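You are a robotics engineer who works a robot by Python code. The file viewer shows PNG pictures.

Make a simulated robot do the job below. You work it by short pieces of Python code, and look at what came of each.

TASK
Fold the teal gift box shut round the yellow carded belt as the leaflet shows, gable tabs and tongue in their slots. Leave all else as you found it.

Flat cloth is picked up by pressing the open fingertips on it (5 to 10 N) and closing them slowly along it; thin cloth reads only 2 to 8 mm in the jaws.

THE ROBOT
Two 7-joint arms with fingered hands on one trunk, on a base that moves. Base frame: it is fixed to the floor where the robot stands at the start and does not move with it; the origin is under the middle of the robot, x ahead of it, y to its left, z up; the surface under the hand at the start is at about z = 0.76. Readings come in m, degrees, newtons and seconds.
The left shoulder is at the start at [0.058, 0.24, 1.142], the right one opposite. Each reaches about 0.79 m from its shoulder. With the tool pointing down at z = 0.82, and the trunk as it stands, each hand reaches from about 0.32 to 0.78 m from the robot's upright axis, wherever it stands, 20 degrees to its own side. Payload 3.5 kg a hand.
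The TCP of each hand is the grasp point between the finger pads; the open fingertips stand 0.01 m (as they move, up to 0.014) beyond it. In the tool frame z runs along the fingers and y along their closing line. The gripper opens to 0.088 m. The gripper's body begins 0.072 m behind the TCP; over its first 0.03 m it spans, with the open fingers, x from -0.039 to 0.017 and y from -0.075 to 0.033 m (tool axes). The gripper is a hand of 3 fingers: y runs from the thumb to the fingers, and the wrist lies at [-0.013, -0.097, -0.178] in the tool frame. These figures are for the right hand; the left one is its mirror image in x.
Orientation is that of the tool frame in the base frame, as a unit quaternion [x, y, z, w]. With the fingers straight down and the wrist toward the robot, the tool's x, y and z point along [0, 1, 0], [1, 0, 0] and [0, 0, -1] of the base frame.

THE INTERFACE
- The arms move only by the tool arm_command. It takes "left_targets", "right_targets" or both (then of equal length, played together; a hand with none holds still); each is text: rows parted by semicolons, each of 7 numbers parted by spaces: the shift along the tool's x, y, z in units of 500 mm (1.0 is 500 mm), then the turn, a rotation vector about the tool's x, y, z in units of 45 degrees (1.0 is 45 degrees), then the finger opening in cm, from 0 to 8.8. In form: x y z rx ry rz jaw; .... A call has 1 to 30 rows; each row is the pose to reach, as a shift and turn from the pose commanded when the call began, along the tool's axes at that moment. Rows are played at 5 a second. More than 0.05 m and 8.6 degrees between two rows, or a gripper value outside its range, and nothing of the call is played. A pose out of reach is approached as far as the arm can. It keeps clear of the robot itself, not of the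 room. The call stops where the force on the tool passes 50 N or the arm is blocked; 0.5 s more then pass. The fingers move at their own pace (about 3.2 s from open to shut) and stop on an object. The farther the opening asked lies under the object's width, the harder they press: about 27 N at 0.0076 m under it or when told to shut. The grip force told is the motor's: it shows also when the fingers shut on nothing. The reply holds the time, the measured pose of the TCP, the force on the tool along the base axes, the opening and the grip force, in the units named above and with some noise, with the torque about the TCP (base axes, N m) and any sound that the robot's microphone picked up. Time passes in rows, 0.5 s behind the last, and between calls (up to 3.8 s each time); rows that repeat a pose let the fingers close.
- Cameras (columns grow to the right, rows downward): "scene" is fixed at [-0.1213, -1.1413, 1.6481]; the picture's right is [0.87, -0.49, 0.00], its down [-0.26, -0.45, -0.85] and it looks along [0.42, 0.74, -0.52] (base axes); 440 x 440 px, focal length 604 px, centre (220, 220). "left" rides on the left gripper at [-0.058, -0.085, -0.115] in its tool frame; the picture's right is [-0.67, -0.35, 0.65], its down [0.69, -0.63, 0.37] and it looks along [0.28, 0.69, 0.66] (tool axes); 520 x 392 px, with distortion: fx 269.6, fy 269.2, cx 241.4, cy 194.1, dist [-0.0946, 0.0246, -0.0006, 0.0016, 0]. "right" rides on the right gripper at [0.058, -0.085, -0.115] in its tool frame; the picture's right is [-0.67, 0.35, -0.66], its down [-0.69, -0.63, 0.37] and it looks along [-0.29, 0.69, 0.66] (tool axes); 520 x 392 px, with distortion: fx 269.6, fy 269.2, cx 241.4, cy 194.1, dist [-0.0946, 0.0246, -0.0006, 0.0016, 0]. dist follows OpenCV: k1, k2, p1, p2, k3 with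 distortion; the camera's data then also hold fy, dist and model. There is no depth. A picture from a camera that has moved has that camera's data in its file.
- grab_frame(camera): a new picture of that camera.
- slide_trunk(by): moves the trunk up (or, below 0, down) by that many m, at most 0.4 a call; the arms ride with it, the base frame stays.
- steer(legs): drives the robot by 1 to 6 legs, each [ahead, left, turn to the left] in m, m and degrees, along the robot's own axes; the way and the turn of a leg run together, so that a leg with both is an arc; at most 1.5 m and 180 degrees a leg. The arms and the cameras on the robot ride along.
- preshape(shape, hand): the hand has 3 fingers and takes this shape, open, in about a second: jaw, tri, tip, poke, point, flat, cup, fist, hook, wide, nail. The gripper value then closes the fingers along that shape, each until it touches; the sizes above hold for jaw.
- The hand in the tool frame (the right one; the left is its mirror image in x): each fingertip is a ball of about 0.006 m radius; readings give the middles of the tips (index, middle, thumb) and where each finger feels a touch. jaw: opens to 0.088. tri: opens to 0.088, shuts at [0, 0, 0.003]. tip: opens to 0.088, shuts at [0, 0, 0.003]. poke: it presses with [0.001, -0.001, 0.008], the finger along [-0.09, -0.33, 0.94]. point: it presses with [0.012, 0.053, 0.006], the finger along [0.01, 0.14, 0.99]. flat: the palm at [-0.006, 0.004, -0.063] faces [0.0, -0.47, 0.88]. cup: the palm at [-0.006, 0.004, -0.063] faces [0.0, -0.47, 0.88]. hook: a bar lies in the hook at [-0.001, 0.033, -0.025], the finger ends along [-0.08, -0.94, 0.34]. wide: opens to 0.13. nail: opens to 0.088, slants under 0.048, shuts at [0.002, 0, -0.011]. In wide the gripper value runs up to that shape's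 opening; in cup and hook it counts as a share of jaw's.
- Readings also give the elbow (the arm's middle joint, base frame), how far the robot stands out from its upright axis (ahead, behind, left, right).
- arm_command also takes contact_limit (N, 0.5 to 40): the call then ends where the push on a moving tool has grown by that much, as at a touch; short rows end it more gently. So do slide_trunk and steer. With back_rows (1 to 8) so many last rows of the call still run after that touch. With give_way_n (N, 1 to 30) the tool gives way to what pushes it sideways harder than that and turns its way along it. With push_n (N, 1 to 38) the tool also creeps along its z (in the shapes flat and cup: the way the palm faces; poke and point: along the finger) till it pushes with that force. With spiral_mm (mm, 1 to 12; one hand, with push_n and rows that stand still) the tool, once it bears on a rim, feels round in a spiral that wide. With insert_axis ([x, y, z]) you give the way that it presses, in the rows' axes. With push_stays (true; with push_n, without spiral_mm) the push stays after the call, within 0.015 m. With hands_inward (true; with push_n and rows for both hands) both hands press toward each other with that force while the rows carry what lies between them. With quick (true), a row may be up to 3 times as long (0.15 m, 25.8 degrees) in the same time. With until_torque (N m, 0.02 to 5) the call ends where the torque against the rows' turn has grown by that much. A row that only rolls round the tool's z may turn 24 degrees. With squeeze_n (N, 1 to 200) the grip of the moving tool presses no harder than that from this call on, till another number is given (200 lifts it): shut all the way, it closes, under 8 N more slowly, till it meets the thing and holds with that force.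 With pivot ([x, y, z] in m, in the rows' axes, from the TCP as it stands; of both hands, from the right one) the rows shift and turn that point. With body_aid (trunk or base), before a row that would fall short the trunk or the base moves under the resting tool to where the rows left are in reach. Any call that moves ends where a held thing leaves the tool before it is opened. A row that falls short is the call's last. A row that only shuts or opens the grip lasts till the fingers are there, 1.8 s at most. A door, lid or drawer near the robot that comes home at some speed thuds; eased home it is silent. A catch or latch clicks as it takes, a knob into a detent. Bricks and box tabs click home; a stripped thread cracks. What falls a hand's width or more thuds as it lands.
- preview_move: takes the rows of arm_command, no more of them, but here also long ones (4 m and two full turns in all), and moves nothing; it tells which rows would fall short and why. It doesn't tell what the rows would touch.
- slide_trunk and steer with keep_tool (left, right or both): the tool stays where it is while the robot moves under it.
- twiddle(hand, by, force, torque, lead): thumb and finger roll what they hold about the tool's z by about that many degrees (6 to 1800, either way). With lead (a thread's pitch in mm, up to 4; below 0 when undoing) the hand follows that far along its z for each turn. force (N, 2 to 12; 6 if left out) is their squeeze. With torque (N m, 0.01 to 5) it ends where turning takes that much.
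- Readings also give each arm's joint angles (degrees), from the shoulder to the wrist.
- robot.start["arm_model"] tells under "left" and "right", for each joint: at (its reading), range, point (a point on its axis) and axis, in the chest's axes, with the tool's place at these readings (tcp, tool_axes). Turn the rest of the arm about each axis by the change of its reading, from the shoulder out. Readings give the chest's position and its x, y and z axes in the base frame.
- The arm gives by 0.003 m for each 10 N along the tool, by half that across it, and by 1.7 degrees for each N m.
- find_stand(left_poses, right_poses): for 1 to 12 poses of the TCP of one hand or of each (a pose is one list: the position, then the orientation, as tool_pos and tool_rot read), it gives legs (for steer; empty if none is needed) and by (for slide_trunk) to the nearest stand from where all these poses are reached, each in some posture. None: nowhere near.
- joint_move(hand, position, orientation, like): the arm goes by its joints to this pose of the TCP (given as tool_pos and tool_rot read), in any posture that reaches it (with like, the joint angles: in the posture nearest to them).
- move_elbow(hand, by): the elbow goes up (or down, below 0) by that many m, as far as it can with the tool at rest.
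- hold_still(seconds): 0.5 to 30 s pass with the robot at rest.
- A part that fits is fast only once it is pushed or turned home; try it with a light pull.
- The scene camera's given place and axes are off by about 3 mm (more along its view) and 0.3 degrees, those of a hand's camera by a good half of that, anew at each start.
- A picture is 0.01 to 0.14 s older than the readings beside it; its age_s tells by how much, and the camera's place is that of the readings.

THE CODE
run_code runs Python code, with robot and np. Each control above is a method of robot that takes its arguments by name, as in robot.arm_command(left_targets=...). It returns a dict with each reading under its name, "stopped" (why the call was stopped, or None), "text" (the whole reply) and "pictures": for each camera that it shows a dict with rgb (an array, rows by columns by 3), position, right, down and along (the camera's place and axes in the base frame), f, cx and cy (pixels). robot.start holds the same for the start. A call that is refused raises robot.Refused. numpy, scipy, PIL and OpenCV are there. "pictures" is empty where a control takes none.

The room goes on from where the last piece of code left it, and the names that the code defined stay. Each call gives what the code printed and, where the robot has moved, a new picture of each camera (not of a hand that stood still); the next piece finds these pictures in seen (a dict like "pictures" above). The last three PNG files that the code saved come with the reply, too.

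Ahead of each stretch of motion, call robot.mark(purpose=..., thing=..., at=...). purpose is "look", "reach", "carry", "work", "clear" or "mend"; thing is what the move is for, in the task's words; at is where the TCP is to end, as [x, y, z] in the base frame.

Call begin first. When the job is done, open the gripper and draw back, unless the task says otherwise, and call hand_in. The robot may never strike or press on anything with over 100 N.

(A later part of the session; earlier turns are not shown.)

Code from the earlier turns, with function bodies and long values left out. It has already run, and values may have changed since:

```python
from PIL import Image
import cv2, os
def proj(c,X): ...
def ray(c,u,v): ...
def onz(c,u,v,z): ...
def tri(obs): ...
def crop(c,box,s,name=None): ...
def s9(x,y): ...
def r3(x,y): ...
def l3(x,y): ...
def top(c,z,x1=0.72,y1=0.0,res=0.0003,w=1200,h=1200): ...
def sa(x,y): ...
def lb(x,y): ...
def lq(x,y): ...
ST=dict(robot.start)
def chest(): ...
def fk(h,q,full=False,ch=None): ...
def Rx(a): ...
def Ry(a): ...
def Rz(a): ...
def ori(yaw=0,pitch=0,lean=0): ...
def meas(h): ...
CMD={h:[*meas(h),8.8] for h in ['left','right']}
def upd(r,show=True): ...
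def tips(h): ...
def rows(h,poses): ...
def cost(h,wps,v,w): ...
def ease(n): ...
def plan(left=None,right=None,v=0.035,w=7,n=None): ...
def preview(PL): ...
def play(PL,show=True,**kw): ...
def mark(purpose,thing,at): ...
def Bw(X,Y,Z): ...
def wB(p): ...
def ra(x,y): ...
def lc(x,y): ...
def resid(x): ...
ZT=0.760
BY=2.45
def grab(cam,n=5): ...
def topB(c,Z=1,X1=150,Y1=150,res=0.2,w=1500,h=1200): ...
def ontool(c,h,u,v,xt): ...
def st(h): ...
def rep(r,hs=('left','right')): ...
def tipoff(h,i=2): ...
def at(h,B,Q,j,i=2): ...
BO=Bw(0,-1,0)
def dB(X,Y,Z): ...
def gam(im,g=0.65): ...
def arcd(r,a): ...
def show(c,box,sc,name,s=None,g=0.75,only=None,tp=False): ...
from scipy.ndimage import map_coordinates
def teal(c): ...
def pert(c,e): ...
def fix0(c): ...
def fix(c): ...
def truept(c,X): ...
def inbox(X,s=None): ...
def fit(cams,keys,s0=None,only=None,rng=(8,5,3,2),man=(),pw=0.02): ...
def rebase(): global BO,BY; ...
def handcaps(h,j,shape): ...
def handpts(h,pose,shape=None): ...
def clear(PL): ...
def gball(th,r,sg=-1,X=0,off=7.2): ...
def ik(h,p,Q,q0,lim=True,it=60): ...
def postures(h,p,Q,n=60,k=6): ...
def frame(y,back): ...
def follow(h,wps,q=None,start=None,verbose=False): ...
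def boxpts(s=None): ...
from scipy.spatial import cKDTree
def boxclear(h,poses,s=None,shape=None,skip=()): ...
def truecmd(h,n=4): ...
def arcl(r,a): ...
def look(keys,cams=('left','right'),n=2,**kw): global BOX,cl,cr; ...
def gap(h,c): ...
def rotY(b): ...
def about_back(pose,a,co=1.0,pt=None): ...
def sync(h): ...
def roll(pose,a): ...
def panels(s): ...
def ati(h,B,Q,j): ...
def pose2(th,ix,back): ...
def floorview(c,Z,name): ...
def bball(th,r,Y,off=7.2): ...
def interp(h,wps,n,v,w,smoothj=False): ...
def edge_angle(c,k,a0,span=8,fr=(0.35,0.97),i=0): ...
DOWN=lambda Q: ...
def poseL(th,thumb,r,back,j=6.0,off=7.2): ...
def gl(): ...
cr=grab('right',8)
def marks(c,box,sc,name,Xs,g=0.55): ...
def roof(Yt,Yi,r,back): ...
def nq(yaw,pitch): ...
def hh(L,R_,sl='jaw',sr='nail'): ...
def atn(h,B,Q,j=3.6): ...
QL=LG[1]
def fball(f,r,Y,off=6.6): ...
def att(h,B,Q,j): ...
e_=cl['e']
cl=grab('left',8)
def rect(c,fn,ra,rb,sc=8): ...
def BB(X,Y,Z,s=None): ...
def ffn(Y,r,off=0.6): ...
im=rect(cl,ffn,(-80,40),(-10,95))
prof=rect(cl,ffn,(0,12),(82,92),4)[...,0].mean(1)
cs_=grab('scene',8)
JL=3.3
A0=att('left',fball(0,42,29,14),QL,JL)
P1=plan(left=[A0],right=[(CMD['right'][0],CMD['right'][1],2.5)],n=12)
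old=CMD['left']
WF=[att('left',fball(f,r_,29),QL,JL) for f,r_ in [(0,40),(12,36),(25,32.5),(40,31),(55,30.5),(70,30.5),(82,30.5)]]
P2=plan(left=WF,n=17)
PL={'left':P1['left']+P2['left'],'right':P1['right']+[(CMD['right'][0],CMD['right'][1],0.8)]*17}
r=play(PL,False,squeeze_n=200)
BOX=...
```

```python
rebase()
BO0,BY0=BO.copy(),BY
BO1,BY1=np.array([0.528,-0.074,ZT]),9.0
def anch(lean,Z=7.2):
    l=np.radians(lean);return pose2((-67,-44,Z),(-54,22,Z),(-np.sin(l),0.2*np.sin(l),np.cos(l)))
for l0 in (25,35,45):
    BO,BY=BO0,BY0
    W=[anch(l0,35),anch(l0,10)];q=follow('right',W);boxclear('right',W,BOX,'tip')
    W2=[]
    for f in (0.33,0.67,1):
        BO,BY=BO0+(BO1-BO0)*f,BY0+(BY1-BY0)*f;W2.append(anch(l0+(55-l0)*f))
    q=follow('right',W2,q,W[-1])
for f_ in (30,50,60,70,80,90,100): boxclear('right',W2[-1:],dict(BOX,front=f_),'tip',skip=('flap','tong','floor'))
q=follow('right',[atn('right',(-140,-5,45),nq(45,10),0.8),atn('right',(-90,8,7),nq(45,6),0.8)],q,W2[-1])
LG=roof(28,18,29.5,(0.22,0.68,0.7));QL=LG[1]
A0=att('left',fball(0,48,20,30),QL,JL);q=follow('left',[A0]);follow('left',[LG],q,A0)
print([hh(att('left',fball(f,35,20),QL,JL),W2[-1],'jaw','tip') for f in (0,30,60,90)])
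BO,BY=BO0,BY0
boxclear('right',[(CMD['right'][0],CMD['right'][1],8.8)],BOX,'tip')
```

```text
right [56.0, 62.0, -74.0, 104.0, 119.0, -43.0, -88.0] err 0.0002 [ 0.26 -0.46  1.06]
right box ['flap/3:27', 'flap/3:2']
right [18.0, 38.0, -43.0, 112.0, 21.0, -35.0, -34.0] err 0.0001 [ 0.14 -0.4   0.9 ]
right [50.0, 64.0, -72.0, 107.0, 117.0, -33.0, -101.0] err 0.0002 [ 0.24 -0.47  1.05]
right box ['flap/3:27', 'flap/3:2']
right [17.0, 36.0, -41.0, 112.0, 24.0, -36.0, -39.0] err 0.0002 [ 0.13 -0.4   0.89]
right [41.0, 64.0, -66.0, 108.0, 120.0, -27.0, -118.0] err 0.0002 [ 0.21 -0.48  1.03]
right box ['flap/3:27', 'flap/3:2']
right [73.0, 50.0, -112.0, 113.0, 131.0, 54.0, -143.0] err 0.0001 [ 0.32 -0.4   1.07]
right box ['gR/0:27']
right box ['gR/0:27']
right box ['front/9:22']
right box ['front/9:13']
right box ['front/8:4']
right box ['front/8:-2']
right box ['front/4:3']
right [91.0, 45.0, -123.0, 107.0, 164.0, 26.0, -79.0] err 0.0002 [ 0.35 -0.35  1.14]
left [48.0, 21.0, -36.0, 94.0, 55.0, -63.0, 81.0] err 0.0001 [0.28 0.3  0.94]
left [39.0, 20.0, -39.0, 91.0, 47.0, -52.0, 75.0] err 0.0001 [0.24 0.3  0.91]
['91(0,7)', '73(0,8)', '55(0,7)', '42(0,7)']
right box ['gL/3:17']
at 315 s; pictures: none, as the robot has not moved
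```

```python
BO,BY=BO1,BY1
LG=roof(28,18,29.5,(0.22,0.68,0.7));QL=LG[1]
A0=att('left',fball(0,48,15,28),QL,JL)
BO,BY=BO0,BY0
W=[anch(25,35),anch(25,9)];JR=W[0][2];print(JR)
mark('mend','gift box back from the table edge',W[-1][0])
r=upd(robot.preshape(shape='tip',hand='right'),False);CMD['right'][2]=8.8
pl,Ql,_=CMD['left']
PL=plan(left=[(pl+dB(25,-5,18),Ql,JL),A0],right=W,v=0.012,w=6);print(len(PL['left']));preview(PL);clear(PL)
boxclear('right',PL['right'],BOX);boxclear('left',PL['left'],BOX)
r=play(PL,False);rep(r)
look(['x','y','yaw'],cams=('left','right','scene'),n=2)
```

```text
5.48
14
every row is in reach
left fingertips at the last pose, as now bent (base frame): [[0.572, -0.069, 0.898], [0.571, -0.058, 0.889], [0.526, -0.06, 0.896]]
right fingertips at the last pose, as now bent (base frame): [[0.398, -0.095, 0.77], [0.416, -0.144, 0.811], [0.45, -0.178, 0.772]]
hand-hand [63, 68, 74, 81, 86, 91, 96, 103, 109, 117, 125, 133, 135, 134]
left table [62, 65, 70, 75, 79, 84, 89, 94, 99, 104, 109, 114, 119, 121]
right table [20, 20, 21, 22, 23, 23, 24, 25, 26, 27, 27, 19, 7, 2]
right box ['gL/3:30', 'flap/3:31', 'tong/0:29', 'tong/0:26', 'tong/0:25', 'flap/0:26', 'flap/0:25', 'flap/0:25', 'flap/0:26', 'flap/0:27', 'flap/3:27', 'flap/3:19', 'flap/3:7', 'flap/3:1']
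left box ['back/0:7', 'back/0:14', 'back/0:23', 'back/0:30', 'back/0:36', 'back/0:43', 'back/0:49', 'front/0:55', 'front/0:60', 'front/0:66', 'front/0:70', 'front/0:74', 'front/0:77', 'front/0:79']
t 320.1 stopped: None {}
left TCP [ 80.  -41.2 136.6] cmd [ 82.6 -40.3 136.8] F [0.0, -0.5, -0.3] M [0.04, -0.01, 0.0] w 0.0332 0.0
   tips [[90.9, -62.3, 137.6], [97.4, -55.1, 128.1], [62.9, -25.1, 135.3]] touch None q [46.8, 19.3, -35.1, 94.3, 53.2, -63.6, 81.1] elb [0.2786, 0.2895, 0.9301]
right TCP [-62.1 -11.8  12.8] cmd [-61.8 -10.8  11.7] F [0.3, 0.5, -0.7] M [-0.02, 0.02, 0.0] w 0.0542 0.1
   tips [[-54.7, 19.7, 11.0], [-72.3, -12.2, 50.8], [-67.5, -45.3, 10.2]] touch None q [55.5, 61.9, -73.7, 105.0, 117.5, -43.9, -85.8] elb [0.2555, -0.4581, 1.0584]
fit {'x': -1.56, 'y': -0.24, 'yaw': 0.28} [64, 52, 38] rms 0.34 [[0.3, -0.2, -0.7, -0.1, 0.1, -0.0], [-0.1, 0.5, 0.2, -0.1, -0.1, 0.0], [-0.0, -0.0, 0.0, 0.0, -0.0, -0.0]]
left tips seen [[91.4, -62.2, 138.0], [97.9, -55.1, 128.6], [63.6, -24.9, 135.8]]
right tips seen [[-52.5, 19.6, 10.6], [-70.3, -12.1, 50.4], [-65.8, -45.2, 9.9]]
at 320 s; pictures: scene, right, left
```

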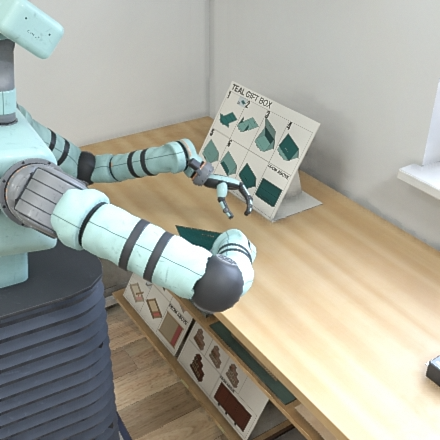

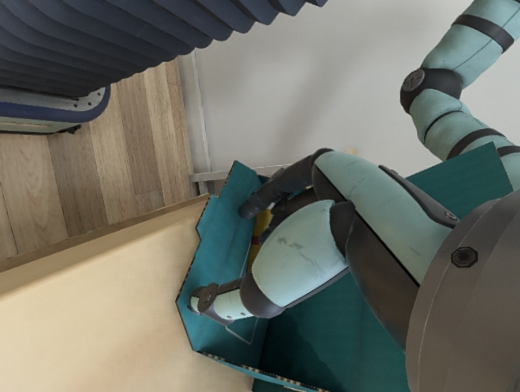

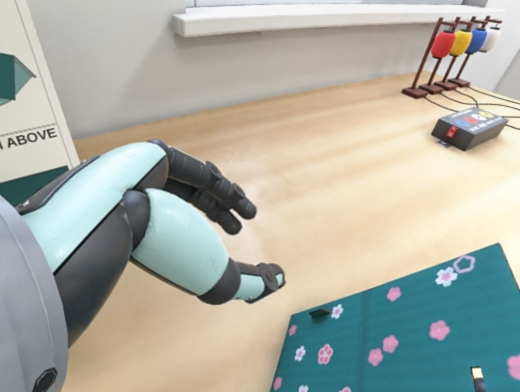

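```python
p,Q,j=CMD['right'];T=(p+dB(0,0,-5),Q,j)
r=play({'right':[(p+dB(0,0,-3),Q,j)]+[T]*4},False,push_n=8,insert_axis=DOWN(Q));rep(r,('right',))
t_=ST.get('right_touch')
if t_ and t_[0] and t_[2]:
    dz=CMD['right'][0][2]-anch(25)[0][2];W2=[]
    for f,g in ((0.33,0.3),(0.67,0.67),(1,1)):
        BO,BY=BO0+(BO1-BO0)*f,BY0+(BY1-BY0)*g;a=anch(25+28*f);W2.append((a[0]+[0,0,dz],a[1],JR))
    PL=plan(right=W2,n=16);clear(PL)
    mark('mend','gift box back to its place',W2[-1][0])
    r=play(PL,False,push_n=8,push_stays=True,insert_axis=DOWN(Q));rep(r)
    BOX.update(x=0,y=0,yaw=0);look(['x','y','yaw','front'],cams=('left','right','scene'),n=2,rng=(14,8,5,3,2))
    show(cr,np.array([0,0,520,392]),2,'/tmp/r.png',BOX)
```

```text
right true cmd [-61.6 -10.7   8. ] mine [-61.8 -10.8   6.7] meas [-61.9 -11.   12.6]
t 321.6 stopped: None {'left_mean force': [0.13, 0.04, -0.17], 'right_mean force': [-0.8, -1.85, 10.63]}
right TCP [-61.9 -11.   12.6] cmd [-61.6 -10.7   8. ] F [-0.6, -1.4, 8.8] M [0.11, 0.09, -0.01] w 0.0548 0.0
   tips [[-54.4, 20.4, 10.9], [-72.1, -11.6, 50.5], [-67.9, -44.0, 11.6]] touch [[0.0024, 0.0357, 0.01], None, [0.0028, -0.0379, 0.0082]] q [55.0, 61.6, -73.3, 104.5, 118.0, -44.1, -86.4] elb [0.2569, -0.4565, 1.0549]
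hand-hand [135, 136, 137, 138, 137, 135, 133, 131, 129, 127, 125, 123, 120, 118, 116, 115]
right table [-1, -1, -1, -1, -1, -1, -1, -1, -1, -1, -1, -1, -1, -1, -1, -1]
right true cmd [-62.6 -11.    7.4] mine [-62.9 -10.5   7. ] meas [-63.6  -9.6   9.6]
t 325.3 stopped: None {'right_still pressing with': 8}
left TCP [ 21.4   9.7 136.7] cmd [ 23.1  11.6 136.8] F [0.1, -0.1, 0.7] M [0.01, -0.02, 0.03] w 0.0332 0.0
   tips [[42.2, -1.6, 137.6], [43.6, 8.0, 128.2], [-1.8, 13.4, 135.4]] touch None q [46.9, 19.3, -35.1, 94.1, 53.3, -63.5, 81.1] elb [0.2786, 0.2895, 0.9301]
right TCP [-63.6  -9.6   9.6] cmd [-62.6 -11.    7.4] F [-1.1, 0.1, 3.6] M [0.13, -0.02, 0.07] w 0.0549 0.1
   tips [[-55.1, 23.8, 7.0], [-92.0, -6.9, 39.6], [-69.0, -42.6, 9.1]] touch [[0.0025, 0.0369, 0.0093], None, None] q [19.7, 38.6, -43.6, 112.9, 23.9, -37.9, -32.8] elb [0.1439, -0.4034, 0.9037]
fit {'x': -0.17, 'y': 1.19, 'yaw': 13.74, 'front': -3.88} [24, 8, 85] rms 0.74 [[-0.3, 0.3, 0.1, -0.1, -0.1, 0.0], [-0.5, -0.2, -0.0, 0.1, -0.1, -0.0], [0.2, 0.2, -0.1, -0.6, 0.6, -0.1]]
left tips seen [[40.6, -12.1, 137.0], [44.2, -3.0, 127.6], [1.4, 12.9, 134.9]]
right tips seen [[-48.1, 35.0, 6.1], [-91.3, 14.0, 38.8], [-77.4, -26.2, 8.4]]
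at 325 s; pictures: scene, right, r.png
```

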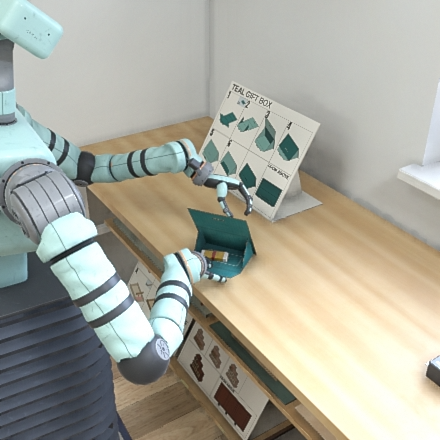

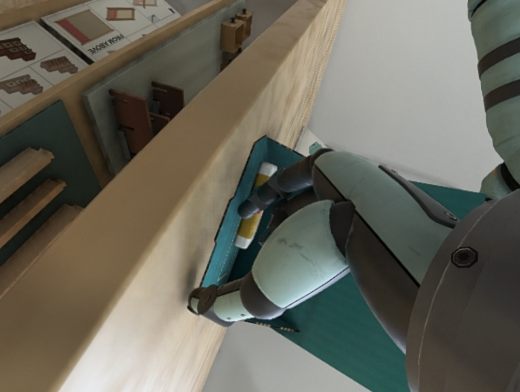

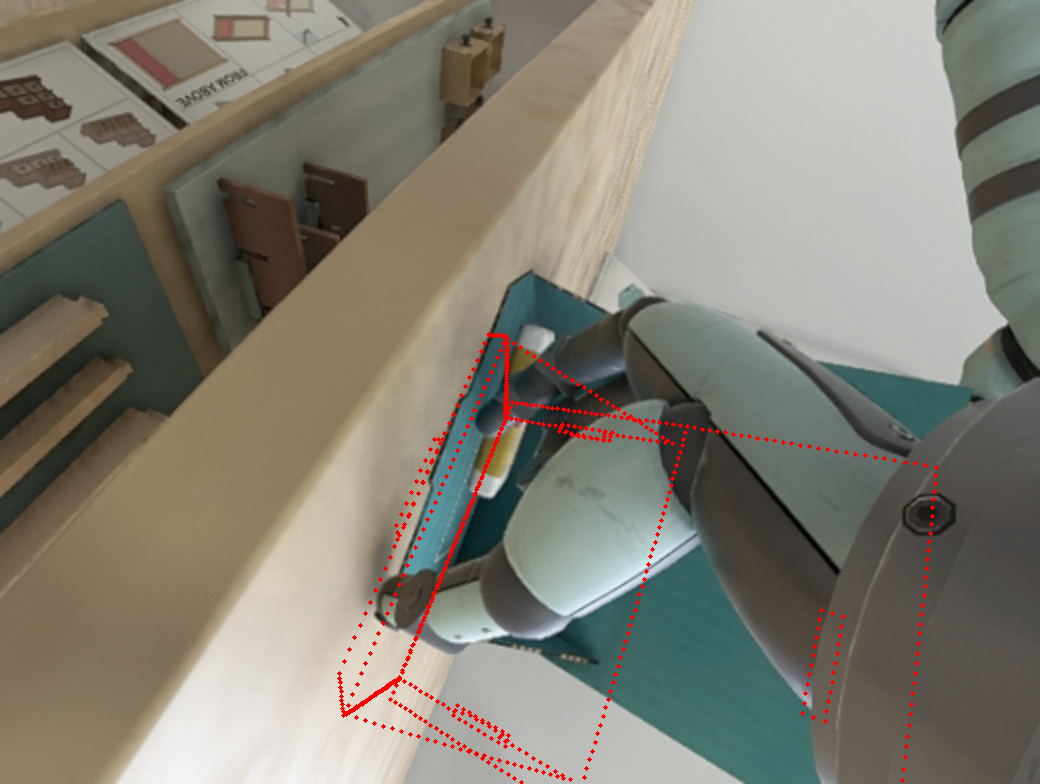

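```python
cs_=grab('scene',3)
for c in (cl,cr): c['e']=np.zeros(6)
BOX=fit([cl,cr,cs_],['x','y','yaw'],dict(BOX,x=0,y=35,yaw=35,back=120,front=0),rng=(3,),man=[(cs_,'front',3,187,208),(cs_,'front',2,247,220),(cs_,'back',1,257,254),(cr,'floor',3,265,135)])
look(['x','y','yaw','back','front'],cams=('left','right','scene'),n=3)
show(cl,np.array([0,0,520,392]),2,'/tmp/l.png',BOX)
show(cr,np.array([0,0,520,392]),2,'/tmp/r.png',BOX)
show(cs_,np.array([160,170,300,310]),6,'/tmp/s.png',BOX)
print(Bw(BOX['x'],BOX['y'],0),BY+BOX['yaw'])
```

```text
fit {'x': -4.78, 'y': 36.75, 'yaw': 29.75} [23, 39, 144] rms 0.69 [[0.1, 0.2, -0.0, -0.1, 0.1, -0.1], [-0.5, -0.1, 0.2, 0.0, -0.2, -0.2], [-0.0, -0.0, 0.1, 0.0, -0.0, 0.1]]
fit {'x': -4.74, 'y': 37.01, 'yaw': 28.94, 'back': 120.07, 'front': 0.23} [69, 63, 150] rms 0.34 [[0.1, 0.2, -0.1, -0.0, 0.0, 0.1], [-0.6, -0.1, 0.3, 0.0, -0.2, -0.1], [0.0, 0.0, 0.0, 0.0, -0.0, -0.0]]
left tips seen [[22.1, -56.3, 137.5], [27.9, -48.6, 128.0], [-9.1, -21.9, 135.2]]
right tips seen [[-50.3, 12.5, 5.8], [-97.4, 3.6, 38.5], [-94.7, -38.9, 8.2]]
[ 0.51752696 -0.03818514  0.76      ] 37.94230648991737
at 325 s; pictures: l.png, r.png, s.png
```

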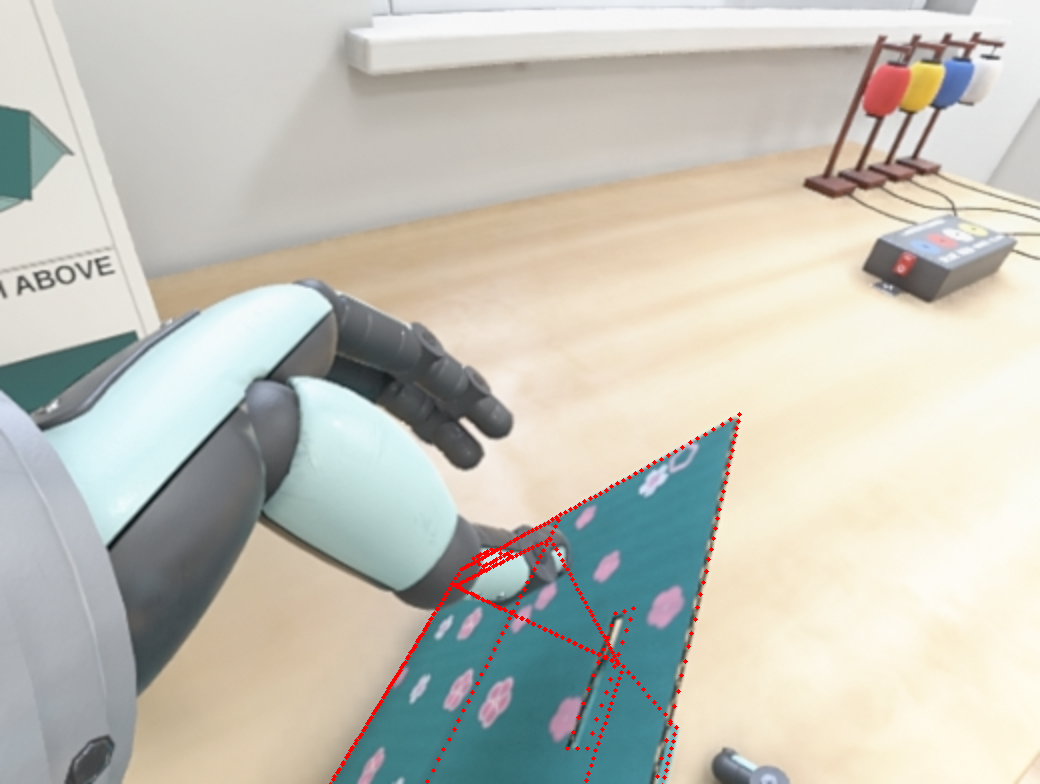

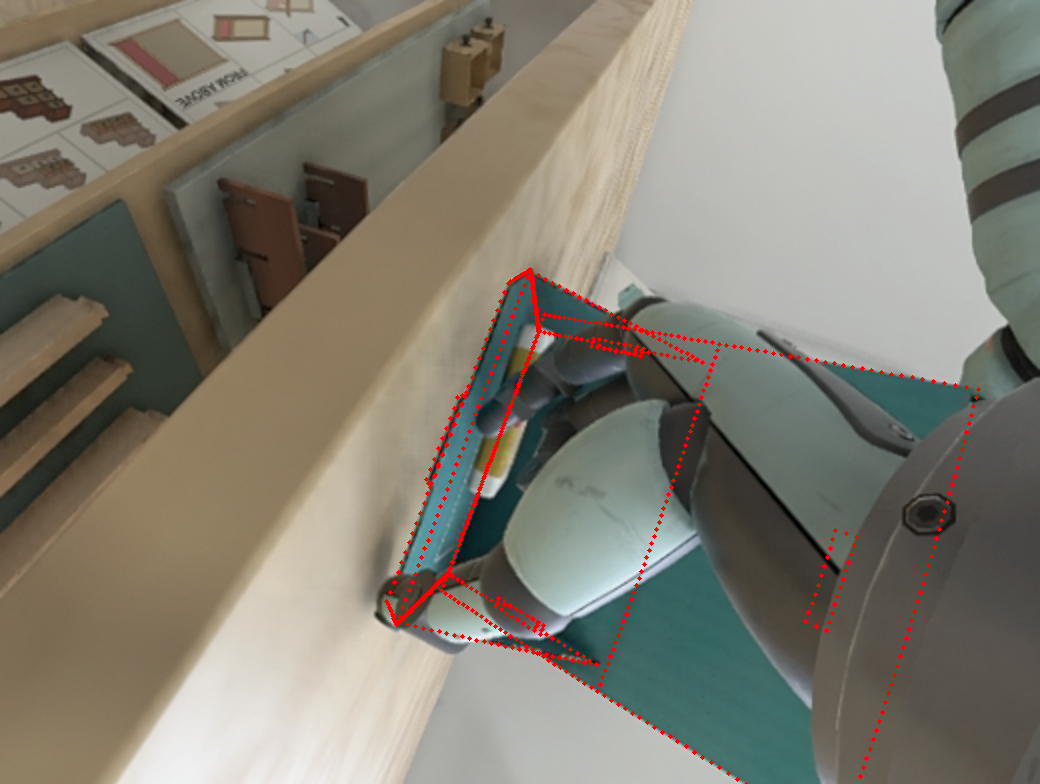

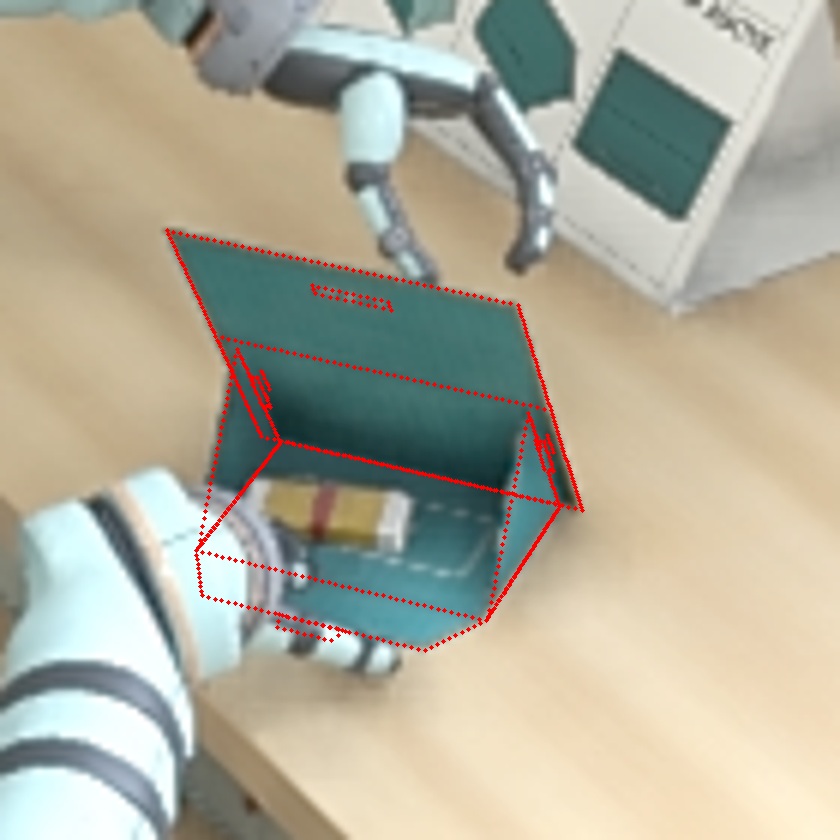

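```python
rebase()
piv=np.array([-50.3,12.5,0])
def rotp(B,a): return piv+Rz(a)@(np.array(B,float)-piv)
c0=fball(0,22,-55)
WL=[att('left',fball(0,30,-52,15),QL,JL)]+[att('left',rotp(c0,a),QL,JL) for a in (0,-10,-20,-29)]
PL=plan(left=WL,n=16);preview(PL);clear(PL)
def boxrot(a):
    o=rotp((0,0,0),a);return dict(BOX,x=o[0],y=o[1],yaw=a)
for w_,a in zip(WL[1:],(0,-10,-20,-29)):
    P_,R_=handpts('left',w_,'jaw');Kk,X=boxpts(boxrot(a));dd,ii=cKDTree(X).query(P_);print('   ',(1000*(dd-R_)).reshape(-1,7).min(1).round(0))
mark('mend','gift box turned straight',WL[-1][0])
r=play(PL,False);rep(r)
BOX=boxrot(-29);look(['x','y','yaw'],cams=('left','right','scene'),n=2,rng=(14,8,5,3,2))
cs_=grab('scene',2);show(cs_,np.array([160,170,300,310]),6,'/tmp/s.png',BOX)
print(Bw(BOX['x'],BOX['y'],0),BY+BOX['yaw'])
```

```text
every row is in reach
left fingertips at the last pose, as now bent (base frame): [[0.571, -0.129, 0.865], [0.571, -0.118, 0.856], [0.526, -0.12, 0.863]]
hand-hand [116, 117, 118, 118, 117, 116, 113, 108, 106, 104, 103, 101, 99, 97, 95, 94]
left table [120, 118, 115, 111, 107, 102, 98, 90, 88, 88, 88, 88, 88, 88, 88, 88]
    [ 1.  7. 24. 31. 43. 60. 30. 43. 61. 74. 55. 58.]
    [ 1.  5. 19. 34. 46. 63. 33. 46. 62. 63. 40. 56.]
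    [ 1.  2. 14. 37. 49. 64. 35. 47. 63. 51. 23. 56.]
    [ 1.  0.  9. 39. 51. 64. 36. 48. 61. 39. 11. 58.]
t 328.9 stopped: None {'right_still pressing with': 8}
left TCP [-26.9 -84.1 106.4] cmd [-25.3 -82.4 103.6] F [-0.2, 1.7, 3.2] M [0.05, 0.08, -0.03] w 0.0313 0.0
   tips [[-14.2, -104.1, 107.4], [-8.4, -96.3, 97.9], [-45.8, -70.2, 105.3]] touch [None, None, [0.0035, -0.026, 0.0096]] q [50.9, 12.5, -42.4, 83.4, 44.6, -55.3, 84.2] elb [0.2844, 0.2469, 0.935]
right TCP [-72.7 -14.    8.2] cmd [-73.9 -14.    7.4] F [0.0, -0.6, 8.8] M [0.36, -0.05, 0.01] w 0.0542 0.1
   tips [[-49.4, 9.5, 6.4], [-96.5, 2.0, 38.1], [-93.4, -40.3, 7.5]] touch [[0.0012, 0.0357, 0.0077], None, None] q [19.6, 38.5, -43.6, 112.3, 23.4, -36.7, -33.1] elb [0.1416, -0.4055, 0.9017]
fit {'x': -13.48, 'y': -23.38, 'yaw': -32.0} [21, 10, 31] rms 0.58 [[-0.1, -0.0, 0.1, -0.0, -0.0, 0.0], [-0.0, -0.0, -0.0, -0.0, 0.0, -0.0], [-0.0, 0.2, -0.0, -0.4, -0.1, -0.0]]
left tips seen [[42.3, -68.8, 107.3], [43.1, -59.1, 97.9], [-2.5, -56.8, 105.2]]
right tips seen [[-47.9, 8.8, 6.4], [-83.9, -22.5, 38.0], [-58.9, -56.7, 7.4]]
[ 0.52127546 -0.06490925  0.76      ] 5.9402886901241985
at 329 s; pictures: scene, left, s.png
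```

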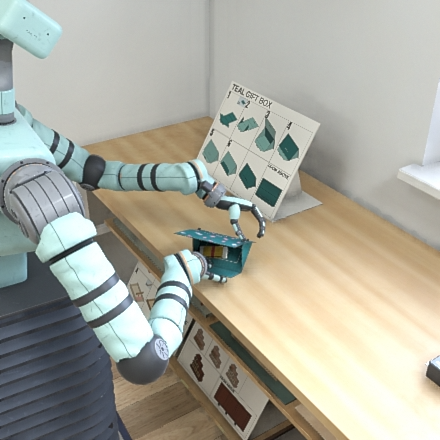

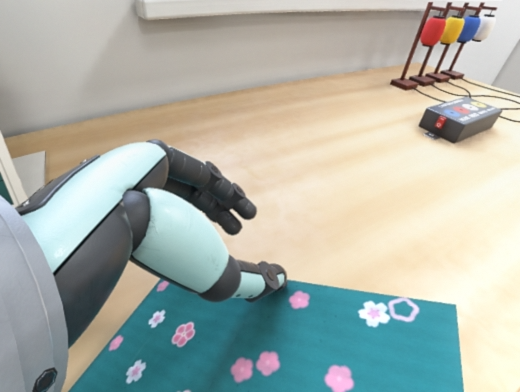

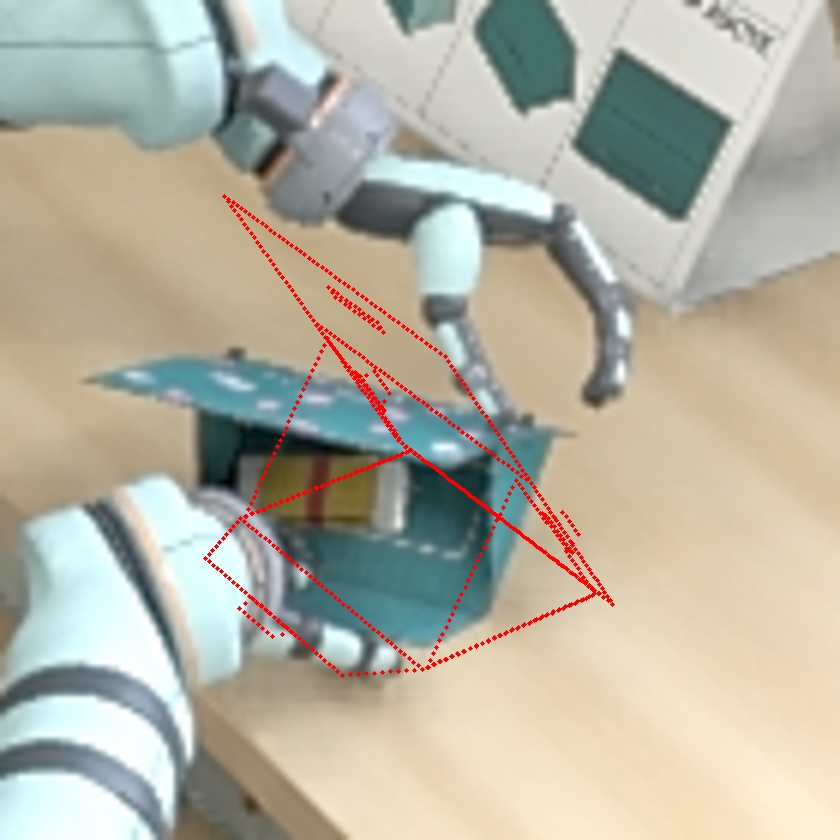

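```python
BOX.update(x=0,y=0,yaw=0)
WB=[WL[3],WL[2],WL[1],att('left',fball(0,22,-55,13),QL,JL)]
mark('mend','gift box back flat on the table',WB[-1][0])
r=play(plan(left=WB,n=12),False);rep(r)
look(['x','y','yaw','tilt','front'],cams=('left','right','scene'),n=2,rng=(14,8,5,3,2))
cs_=grab('scene',2);show(cs_,np.array([160,170,300,310]),6,'/tmp/s.png',BOX)
show(cl,np.array([0,0,520,392]),2,'/tmp/l.png',BOX)
print(Bw(BOX['x'],BOX['y'],0),BY+BOX['yaw'])
```

```text
t 331.6 stopped: None {'right_still pressing with': 8}
left TCP [ 17.8 -71.7 107. ] cmd [ 18.6 -69.  106.8] F [-0.2, -0.5, -0.3] M [0.0, 0.0, -0.04] w 0.0319 0.0
   tips [[30.5, -91.6, 108.0], [36.4, -83.9, 98.5], [-1.1, -55.9, 104.0]] touch None q [52.1, 17.5, -41.1, 81.6, 51.7, -52.2, 78.0] elb [0.2939, 0.2692, 0.9493]
right TCP [-72.3 -14.    8.3] cmd [-73.9 -14.    7.4] F [-0.2, 0.6, 9.1] M [0.37, -0.06, 0.0] w 0.0542 0.0
   tips [[-49.1, 9.4, 6.5], [-96.2, 2.0, 38.2], [-93.1, -40.3, 7.6]] touch [[0.0026, 0.0356, 0.0091], None, None] q [19.6, 38.4, -43.5, 112.3, 23.4, -36.7, -33.0] elb [0.1401, -0.4036, 0.9016]
fit {'x': 0.29, 'y': -0.7, 'yaw': 0.01, 'tilt': 4.08, 'front': 3.1} [45, 37, 147] rms 0.35 [[0.5, -0.2, 0.1, 0.1, 0.1, -0.1], [0.3, -0.3, 0.3, 0.1, 0.0, -0.1], [0.0, 0.0, 0.0, -0.0, -0.0, 0.0]]
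left tips seen [[29.7, -91.7, 108.3], [35.5, -84.0, 98.9], [-2.0, -56.0, 104.3]]
right tips seen [[-49.1, 10.9, 6.5], [-96.2, 3.4, 38.2], [-93.0, -38.9, 7.7]]
[ 0.51818712 -0.03855878  0.76      ] 37.948662765800684
at 332 s; pictures: scene, left, s.png, l.png
```

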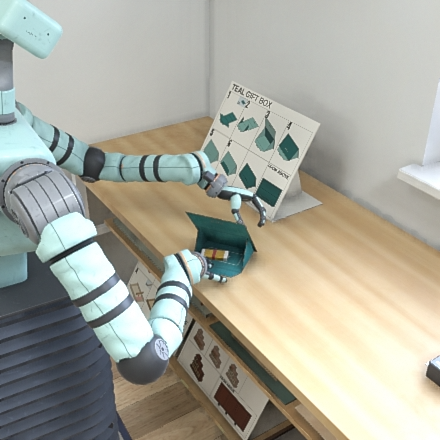

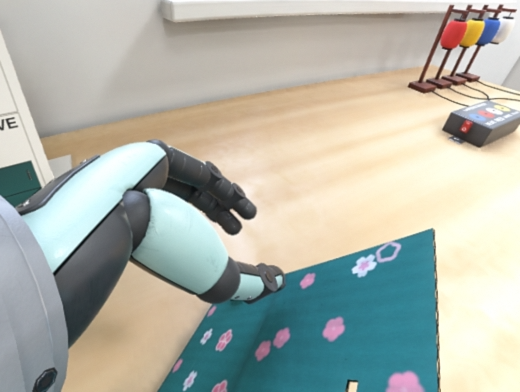

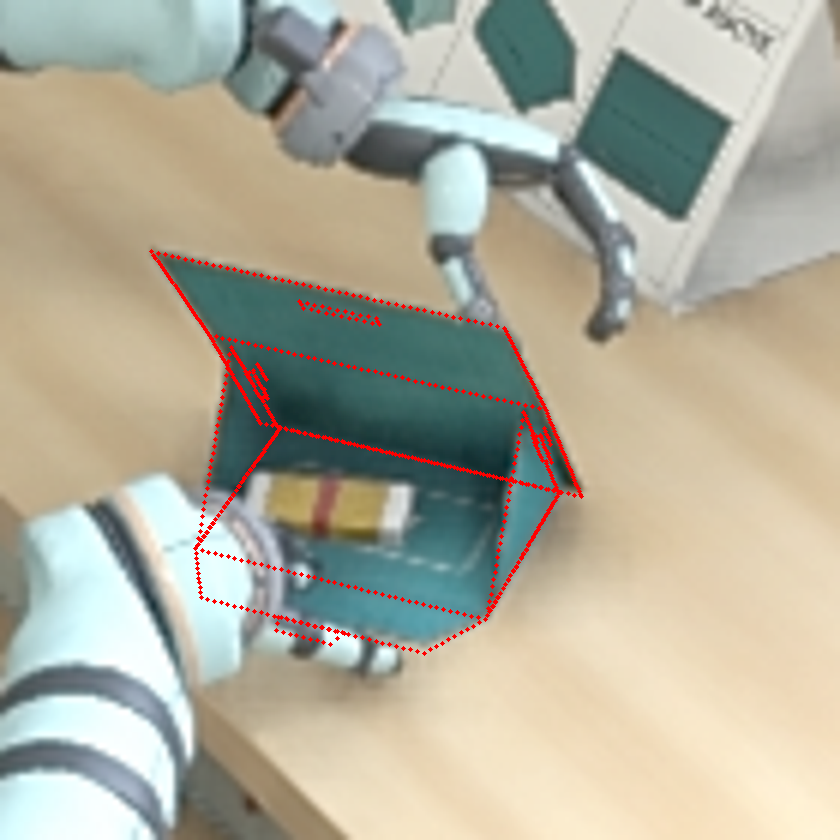

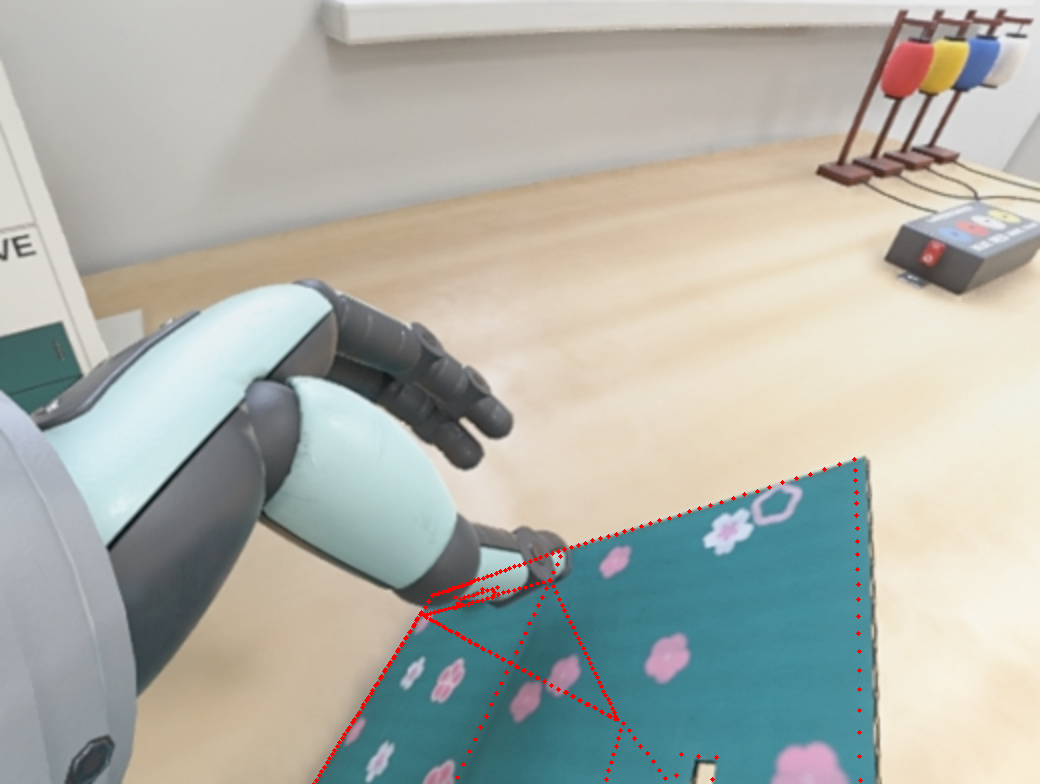

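```python
rebase()
LG=roof(24,14,29.5,(0.22,0.68,0.7));QL2=LG[1]
A0=att('left',fball(7,48,15,14)+[-5,0,3],QL2,JL)
q=follow('left',[A0]);q=follow('left',[LG],q,A0)
PL=plan(left=[A0,att('left',fball(60,33,20),QL2,JL),LG],n=20);preview(PL);clear(PL)
for f_ in (30,50,60,70,80,90,100): boxclear('right',[CMD['right']],dict(BOX,front=f_,tilt=0),'tip',skip=('flap','tong','floor'))
boxclear('right',[CMD['right']],dict(BOX,front=55,tilt=8),'tip',skip=('flap','tong','floor'))
p,Q,j=CMD['right']
WR=[(p+dB(-45,0,10),Q,j),atn('right',(-135,-5,35),nq(45,10),0.8),atn('right',(-90,8,7),nq(45,6),0.8)]
q=follow('right',WR);preview(plan(right=WR,n=28))
for W_ in (atn('right',(-57,-30,32),nq(45,30),0.8),pose2((-50,-25,22),(-50,25,22),(-0.6,0,0.8)),pose2((-47,0,22),(-34,0,34),(-0.6,-0.4,0.6))): follow('right',[W_],q,WR[-1])
```

```text
left [33.0, 10.0, -35.0, 111.0, 22.0, -87.0, 116.0] err 0.0001 [0.21 0.26 0.88]
left [28.0, 14.0, -40.0, 104.0, 13.0, -72.0, 117.0] err 0.0002 [0.18 0.28 0.87]
every row is in reach
left fingertips at the last pose, as now bent (base frame): [[0.53, -0.02, 0.82], [0.524, -0.011, 0.81], [0.485, -0.035, 0.816]]
hand-hand [111, 109, 107, 106, 105, 104, 102, 101, 98, 96, 94, 92, 89, 82, 70, 58, 50, 45, 43, 43]
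left table [93, 97, 102, 105, 108, 110, 112, 113, 114, 115, 115, 115, 115, 108, 95, 80, 67, 56, 47, 43]
right box ['gL/4:37']
right box ['front/9:29']
right box ['front/9:16']
right box ['front/9:3']
right box ['front/8:-2']
right box ['front/8:-4']
right box ['front/4:-4']
right box ['front/9:11']
right [47.0, 45.0, -58.0, 95.0, 98.0, -53.0, -28.0] err 0.0002 [ 0.26 -0.4   0.98]
every row is in reach
right fingertips at the last pose, as now bent (base frame): [[0.449, -0.043, 0.754], [0.452, -0.084, 0.793], [0.441, -0.11, 0.749]]
right [39.0, 38.0, -40.0, 78.0, 131.0, -59.0, -64.0] err 0.0002 [ 0.24 -0.39  0.95]
right [44.0, 42.0, -49.0, 92.0, 111.0, -61.0, -92.0] err 0.0001 [ 0.25 -0.4   0.97]
right [20.0, 30.0, -29.0, 89.0, 124.0, -32.0, -60.0] err 0.0001 [ 0.15 -0.37  0.89]
at 332 s; pictures: scene
```

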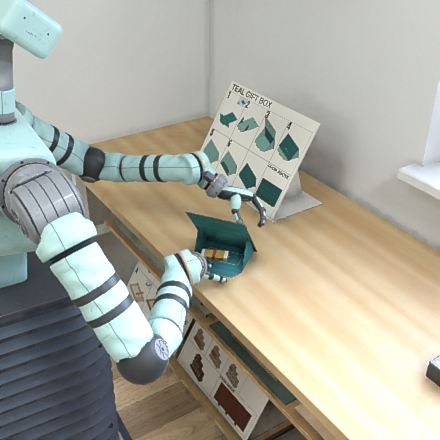

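```python
QL=QL2
WL=[att('left',b,QL,JL) for b in [(-8,-25,122),(-22,14,134),(-30.5,20,126),(-34,21,108),(-34.5,22,87)]]
PL=plan(left=WL[:2],n=10);old=CMD['left'];CMD['left']=list(WL[1]);PL['left']+=plan(left=WL[2:],n=12)['left'];CMD['left']=old
boxclear('left',PL['left'][:14],BOX)
mark('work','front panel of the gift box',WL[-1][0])
r=play(PL,False);rep(r)
BOX.update(tilt=0,front=55);look(['x','y','yaw','tilt','front'],cams=('left','right','scene'),n=2,rng=(14,8,5,3,2))
cs_=grab('scene',2);show(cs_,np.array([160,170,300,310]),6,'/tmp/s.png',BOX)
show(cl,np.array([0,0,520,392]),2,'/tmp/l.png',BOX)
```

```text
left box ['front/0:12', 'front/0:12', 'front/0:12', 'front/0:13', 'front/0:14', 'front/0:15', 'front/0:16', 'front/0:16', 'front/0:14', 'front/0:13', 'front/0:11', 'front/0:7', 'front/0:3', 'front/0:-1']
t 336.5 stopped: None {'right_still pressing with': 8}
left TCP [-13.1  17.9  93.5] cmd [-11.6  18.6  89.1] F [-0.5, 2.2, 9.0] M [-0.14, 0.19, -0.02] w 0.0325 0.1
   tips [[7.8, 6.6, 94.3], [9.1, 16.2, 84.9], [-35.5, 19.3, 94.9]] touch [None, None, [0.0007, -0.0223, 0.0102]] q [30.9, 13.8, -41.7, 109.6, 16.1, -81.3, 121.8] elb [0.1991, 0.2775, 0.8753]
right TCP [-73.1 -12.9   8.3] cmd [-74.2 -13.3   7.4] F [-0.9, -0.1, 8.1] M [0.33, -0.11, 0.0] w 0.056 0.1
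   tips [[-49.3, 10.4, 6.8], [-97.0, 3.2, 38.0], [-93.9, -39.2, 7.5]] touch [[0.0012, 0.036, 0.0093], None, None] q [19.7, 38.5, -43.6, 112.2, 23.4, -36.6, -33.1] elb [0.1442, -0.4066, 0.901]
fit {'x': -7.37, 'y': -0.81, 'yaw': -0.62, 'tilt': -1.11, 'front': 59.97} [61, 36, 130] rms 0.57 [[0.6, 0.1, 0.7, 0.0, -0.1, 0.0], [-0.5, -1.0, 0.2, 0.3, -0.1, -0.0], [0.0, -0.0, -0.0, -0.0, 0.2, 0.1]]
left tips seen [[15.3, 7.1, 93.8], [16.4, 16.7, 84.4], [-28.2, 19.3, 94.4]]
right tips seen [[-42.2, 12.4, 5.1], [-89.7, 4.4, 36.6], [-86.1, -37.9, 6.1]]
at 336 s; pictures: scene, left, s.png, l.png
```

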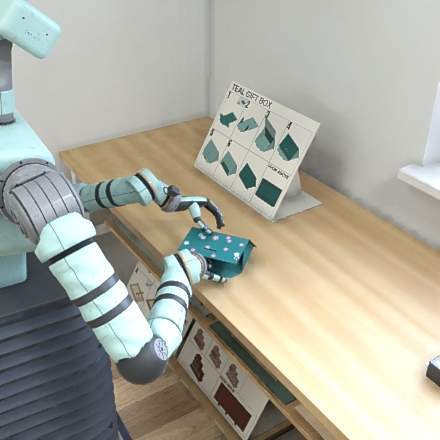

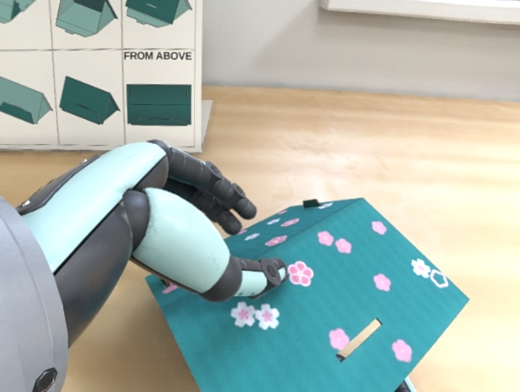

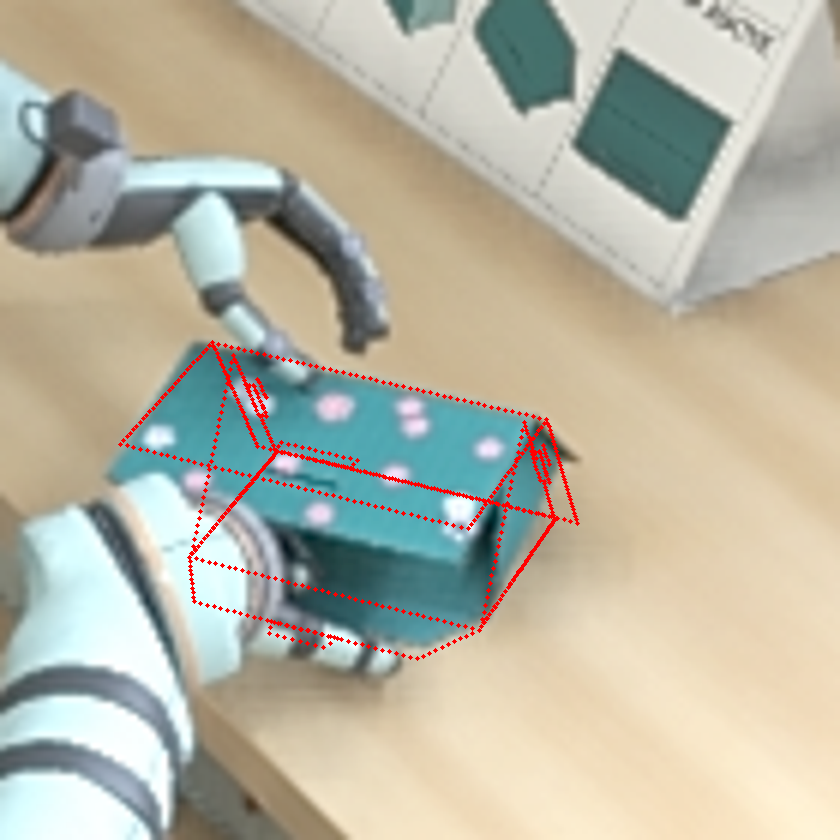

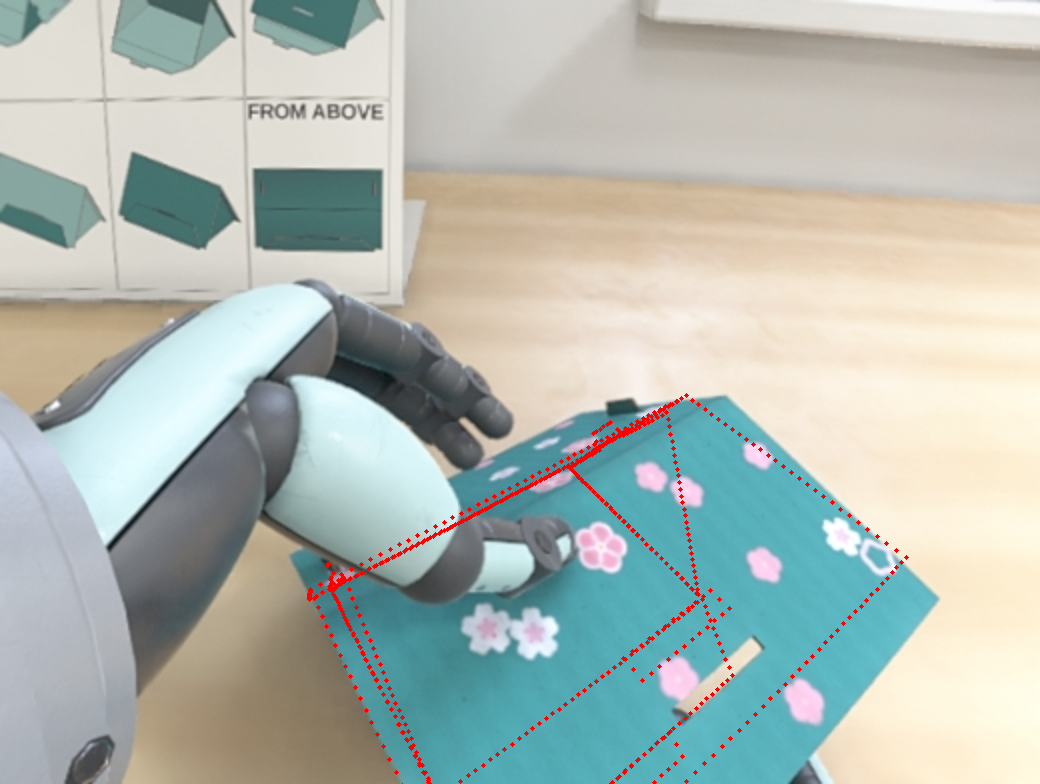

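```python
for c in (cl,cr): c['e']=np.zeros(6)
BOX=fit([cl,cr,cs_],['x','y','yaw','tilt','front'],dict(BOX,x=0,y=0,yaw=0,tilt=15,front=55),rng=(3,),only=['back','front'],man=[(cl,'back',0,144,276),(cl,'back',1,290,206),(cl,'back',2,362,197),(cl,'front',2,469,299),(cs_,'back',1,256,246)])
BOX['flap']=-BOX['tilt']*-1
look(['x','y','yaw','tilt','front','back'],cams=('left','right','scene'),n=3)
BOX['flap']=BOX['tilt']
show(cl,np.array([0,0,520,392]),2,'/tmp/l.png',BOX)
show(cr,np.array([0,0,520,392]),2,'/tmp/r.png',BOX)
boxclear('right',[CMD['right']],BOX,'tip',skip=('flap','tong','floor'))
print(wB(panels(BOX)['front']).round(1))
```

```text
fit {'x': 2.53, 'y': 0.09, 'yaw': -0.19, 'tilt': 16.28, 'front': 53.57} [68, 6, 74] rms 0.51 [[0.4, 0.7, 0.9, -0.2, -0.1, 0.1], [0.4, -0.3, 0.1, 0.1, 0.1, -0.1], [-0.0, -0.0, -0.0, 0.0, 0.0, 0.1]]
fit {'x': 1.58, 'y': -0.1, 'yaw': -0.21, 'tilt': 16.2, 'front': 53.85, 'back': 119.66} [99, 43, 139] rms 0.36 [[0.4, 0.6, 0.6, -0.2, 0.1, 0.1], [-0.1, -0.5, 0.3, 0.2, -0.0, -0.1], [-0.0, -0.0, -0.0, 0.0, -0.0, -0.0]]
left tips seen [[5.5, 6.4, 93.0], [6.7, 16.0, 83.6], [-37.8, 19.0, 93.8]]
right tips seen [[-50.7, 11.2, 6.3], [-98.4, 3.7, 37.6], [-95.0, -38.7, 7.2]]
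right box ['front/9:2']
[[ -21.6   75.2   89. ]
 [ -22.1  -75.2   89. ]
 [-107.9  -74.9   74.3]
 [-107.3   75.5   74.3]]
at 336 s; pictures: l.png, r.png
```

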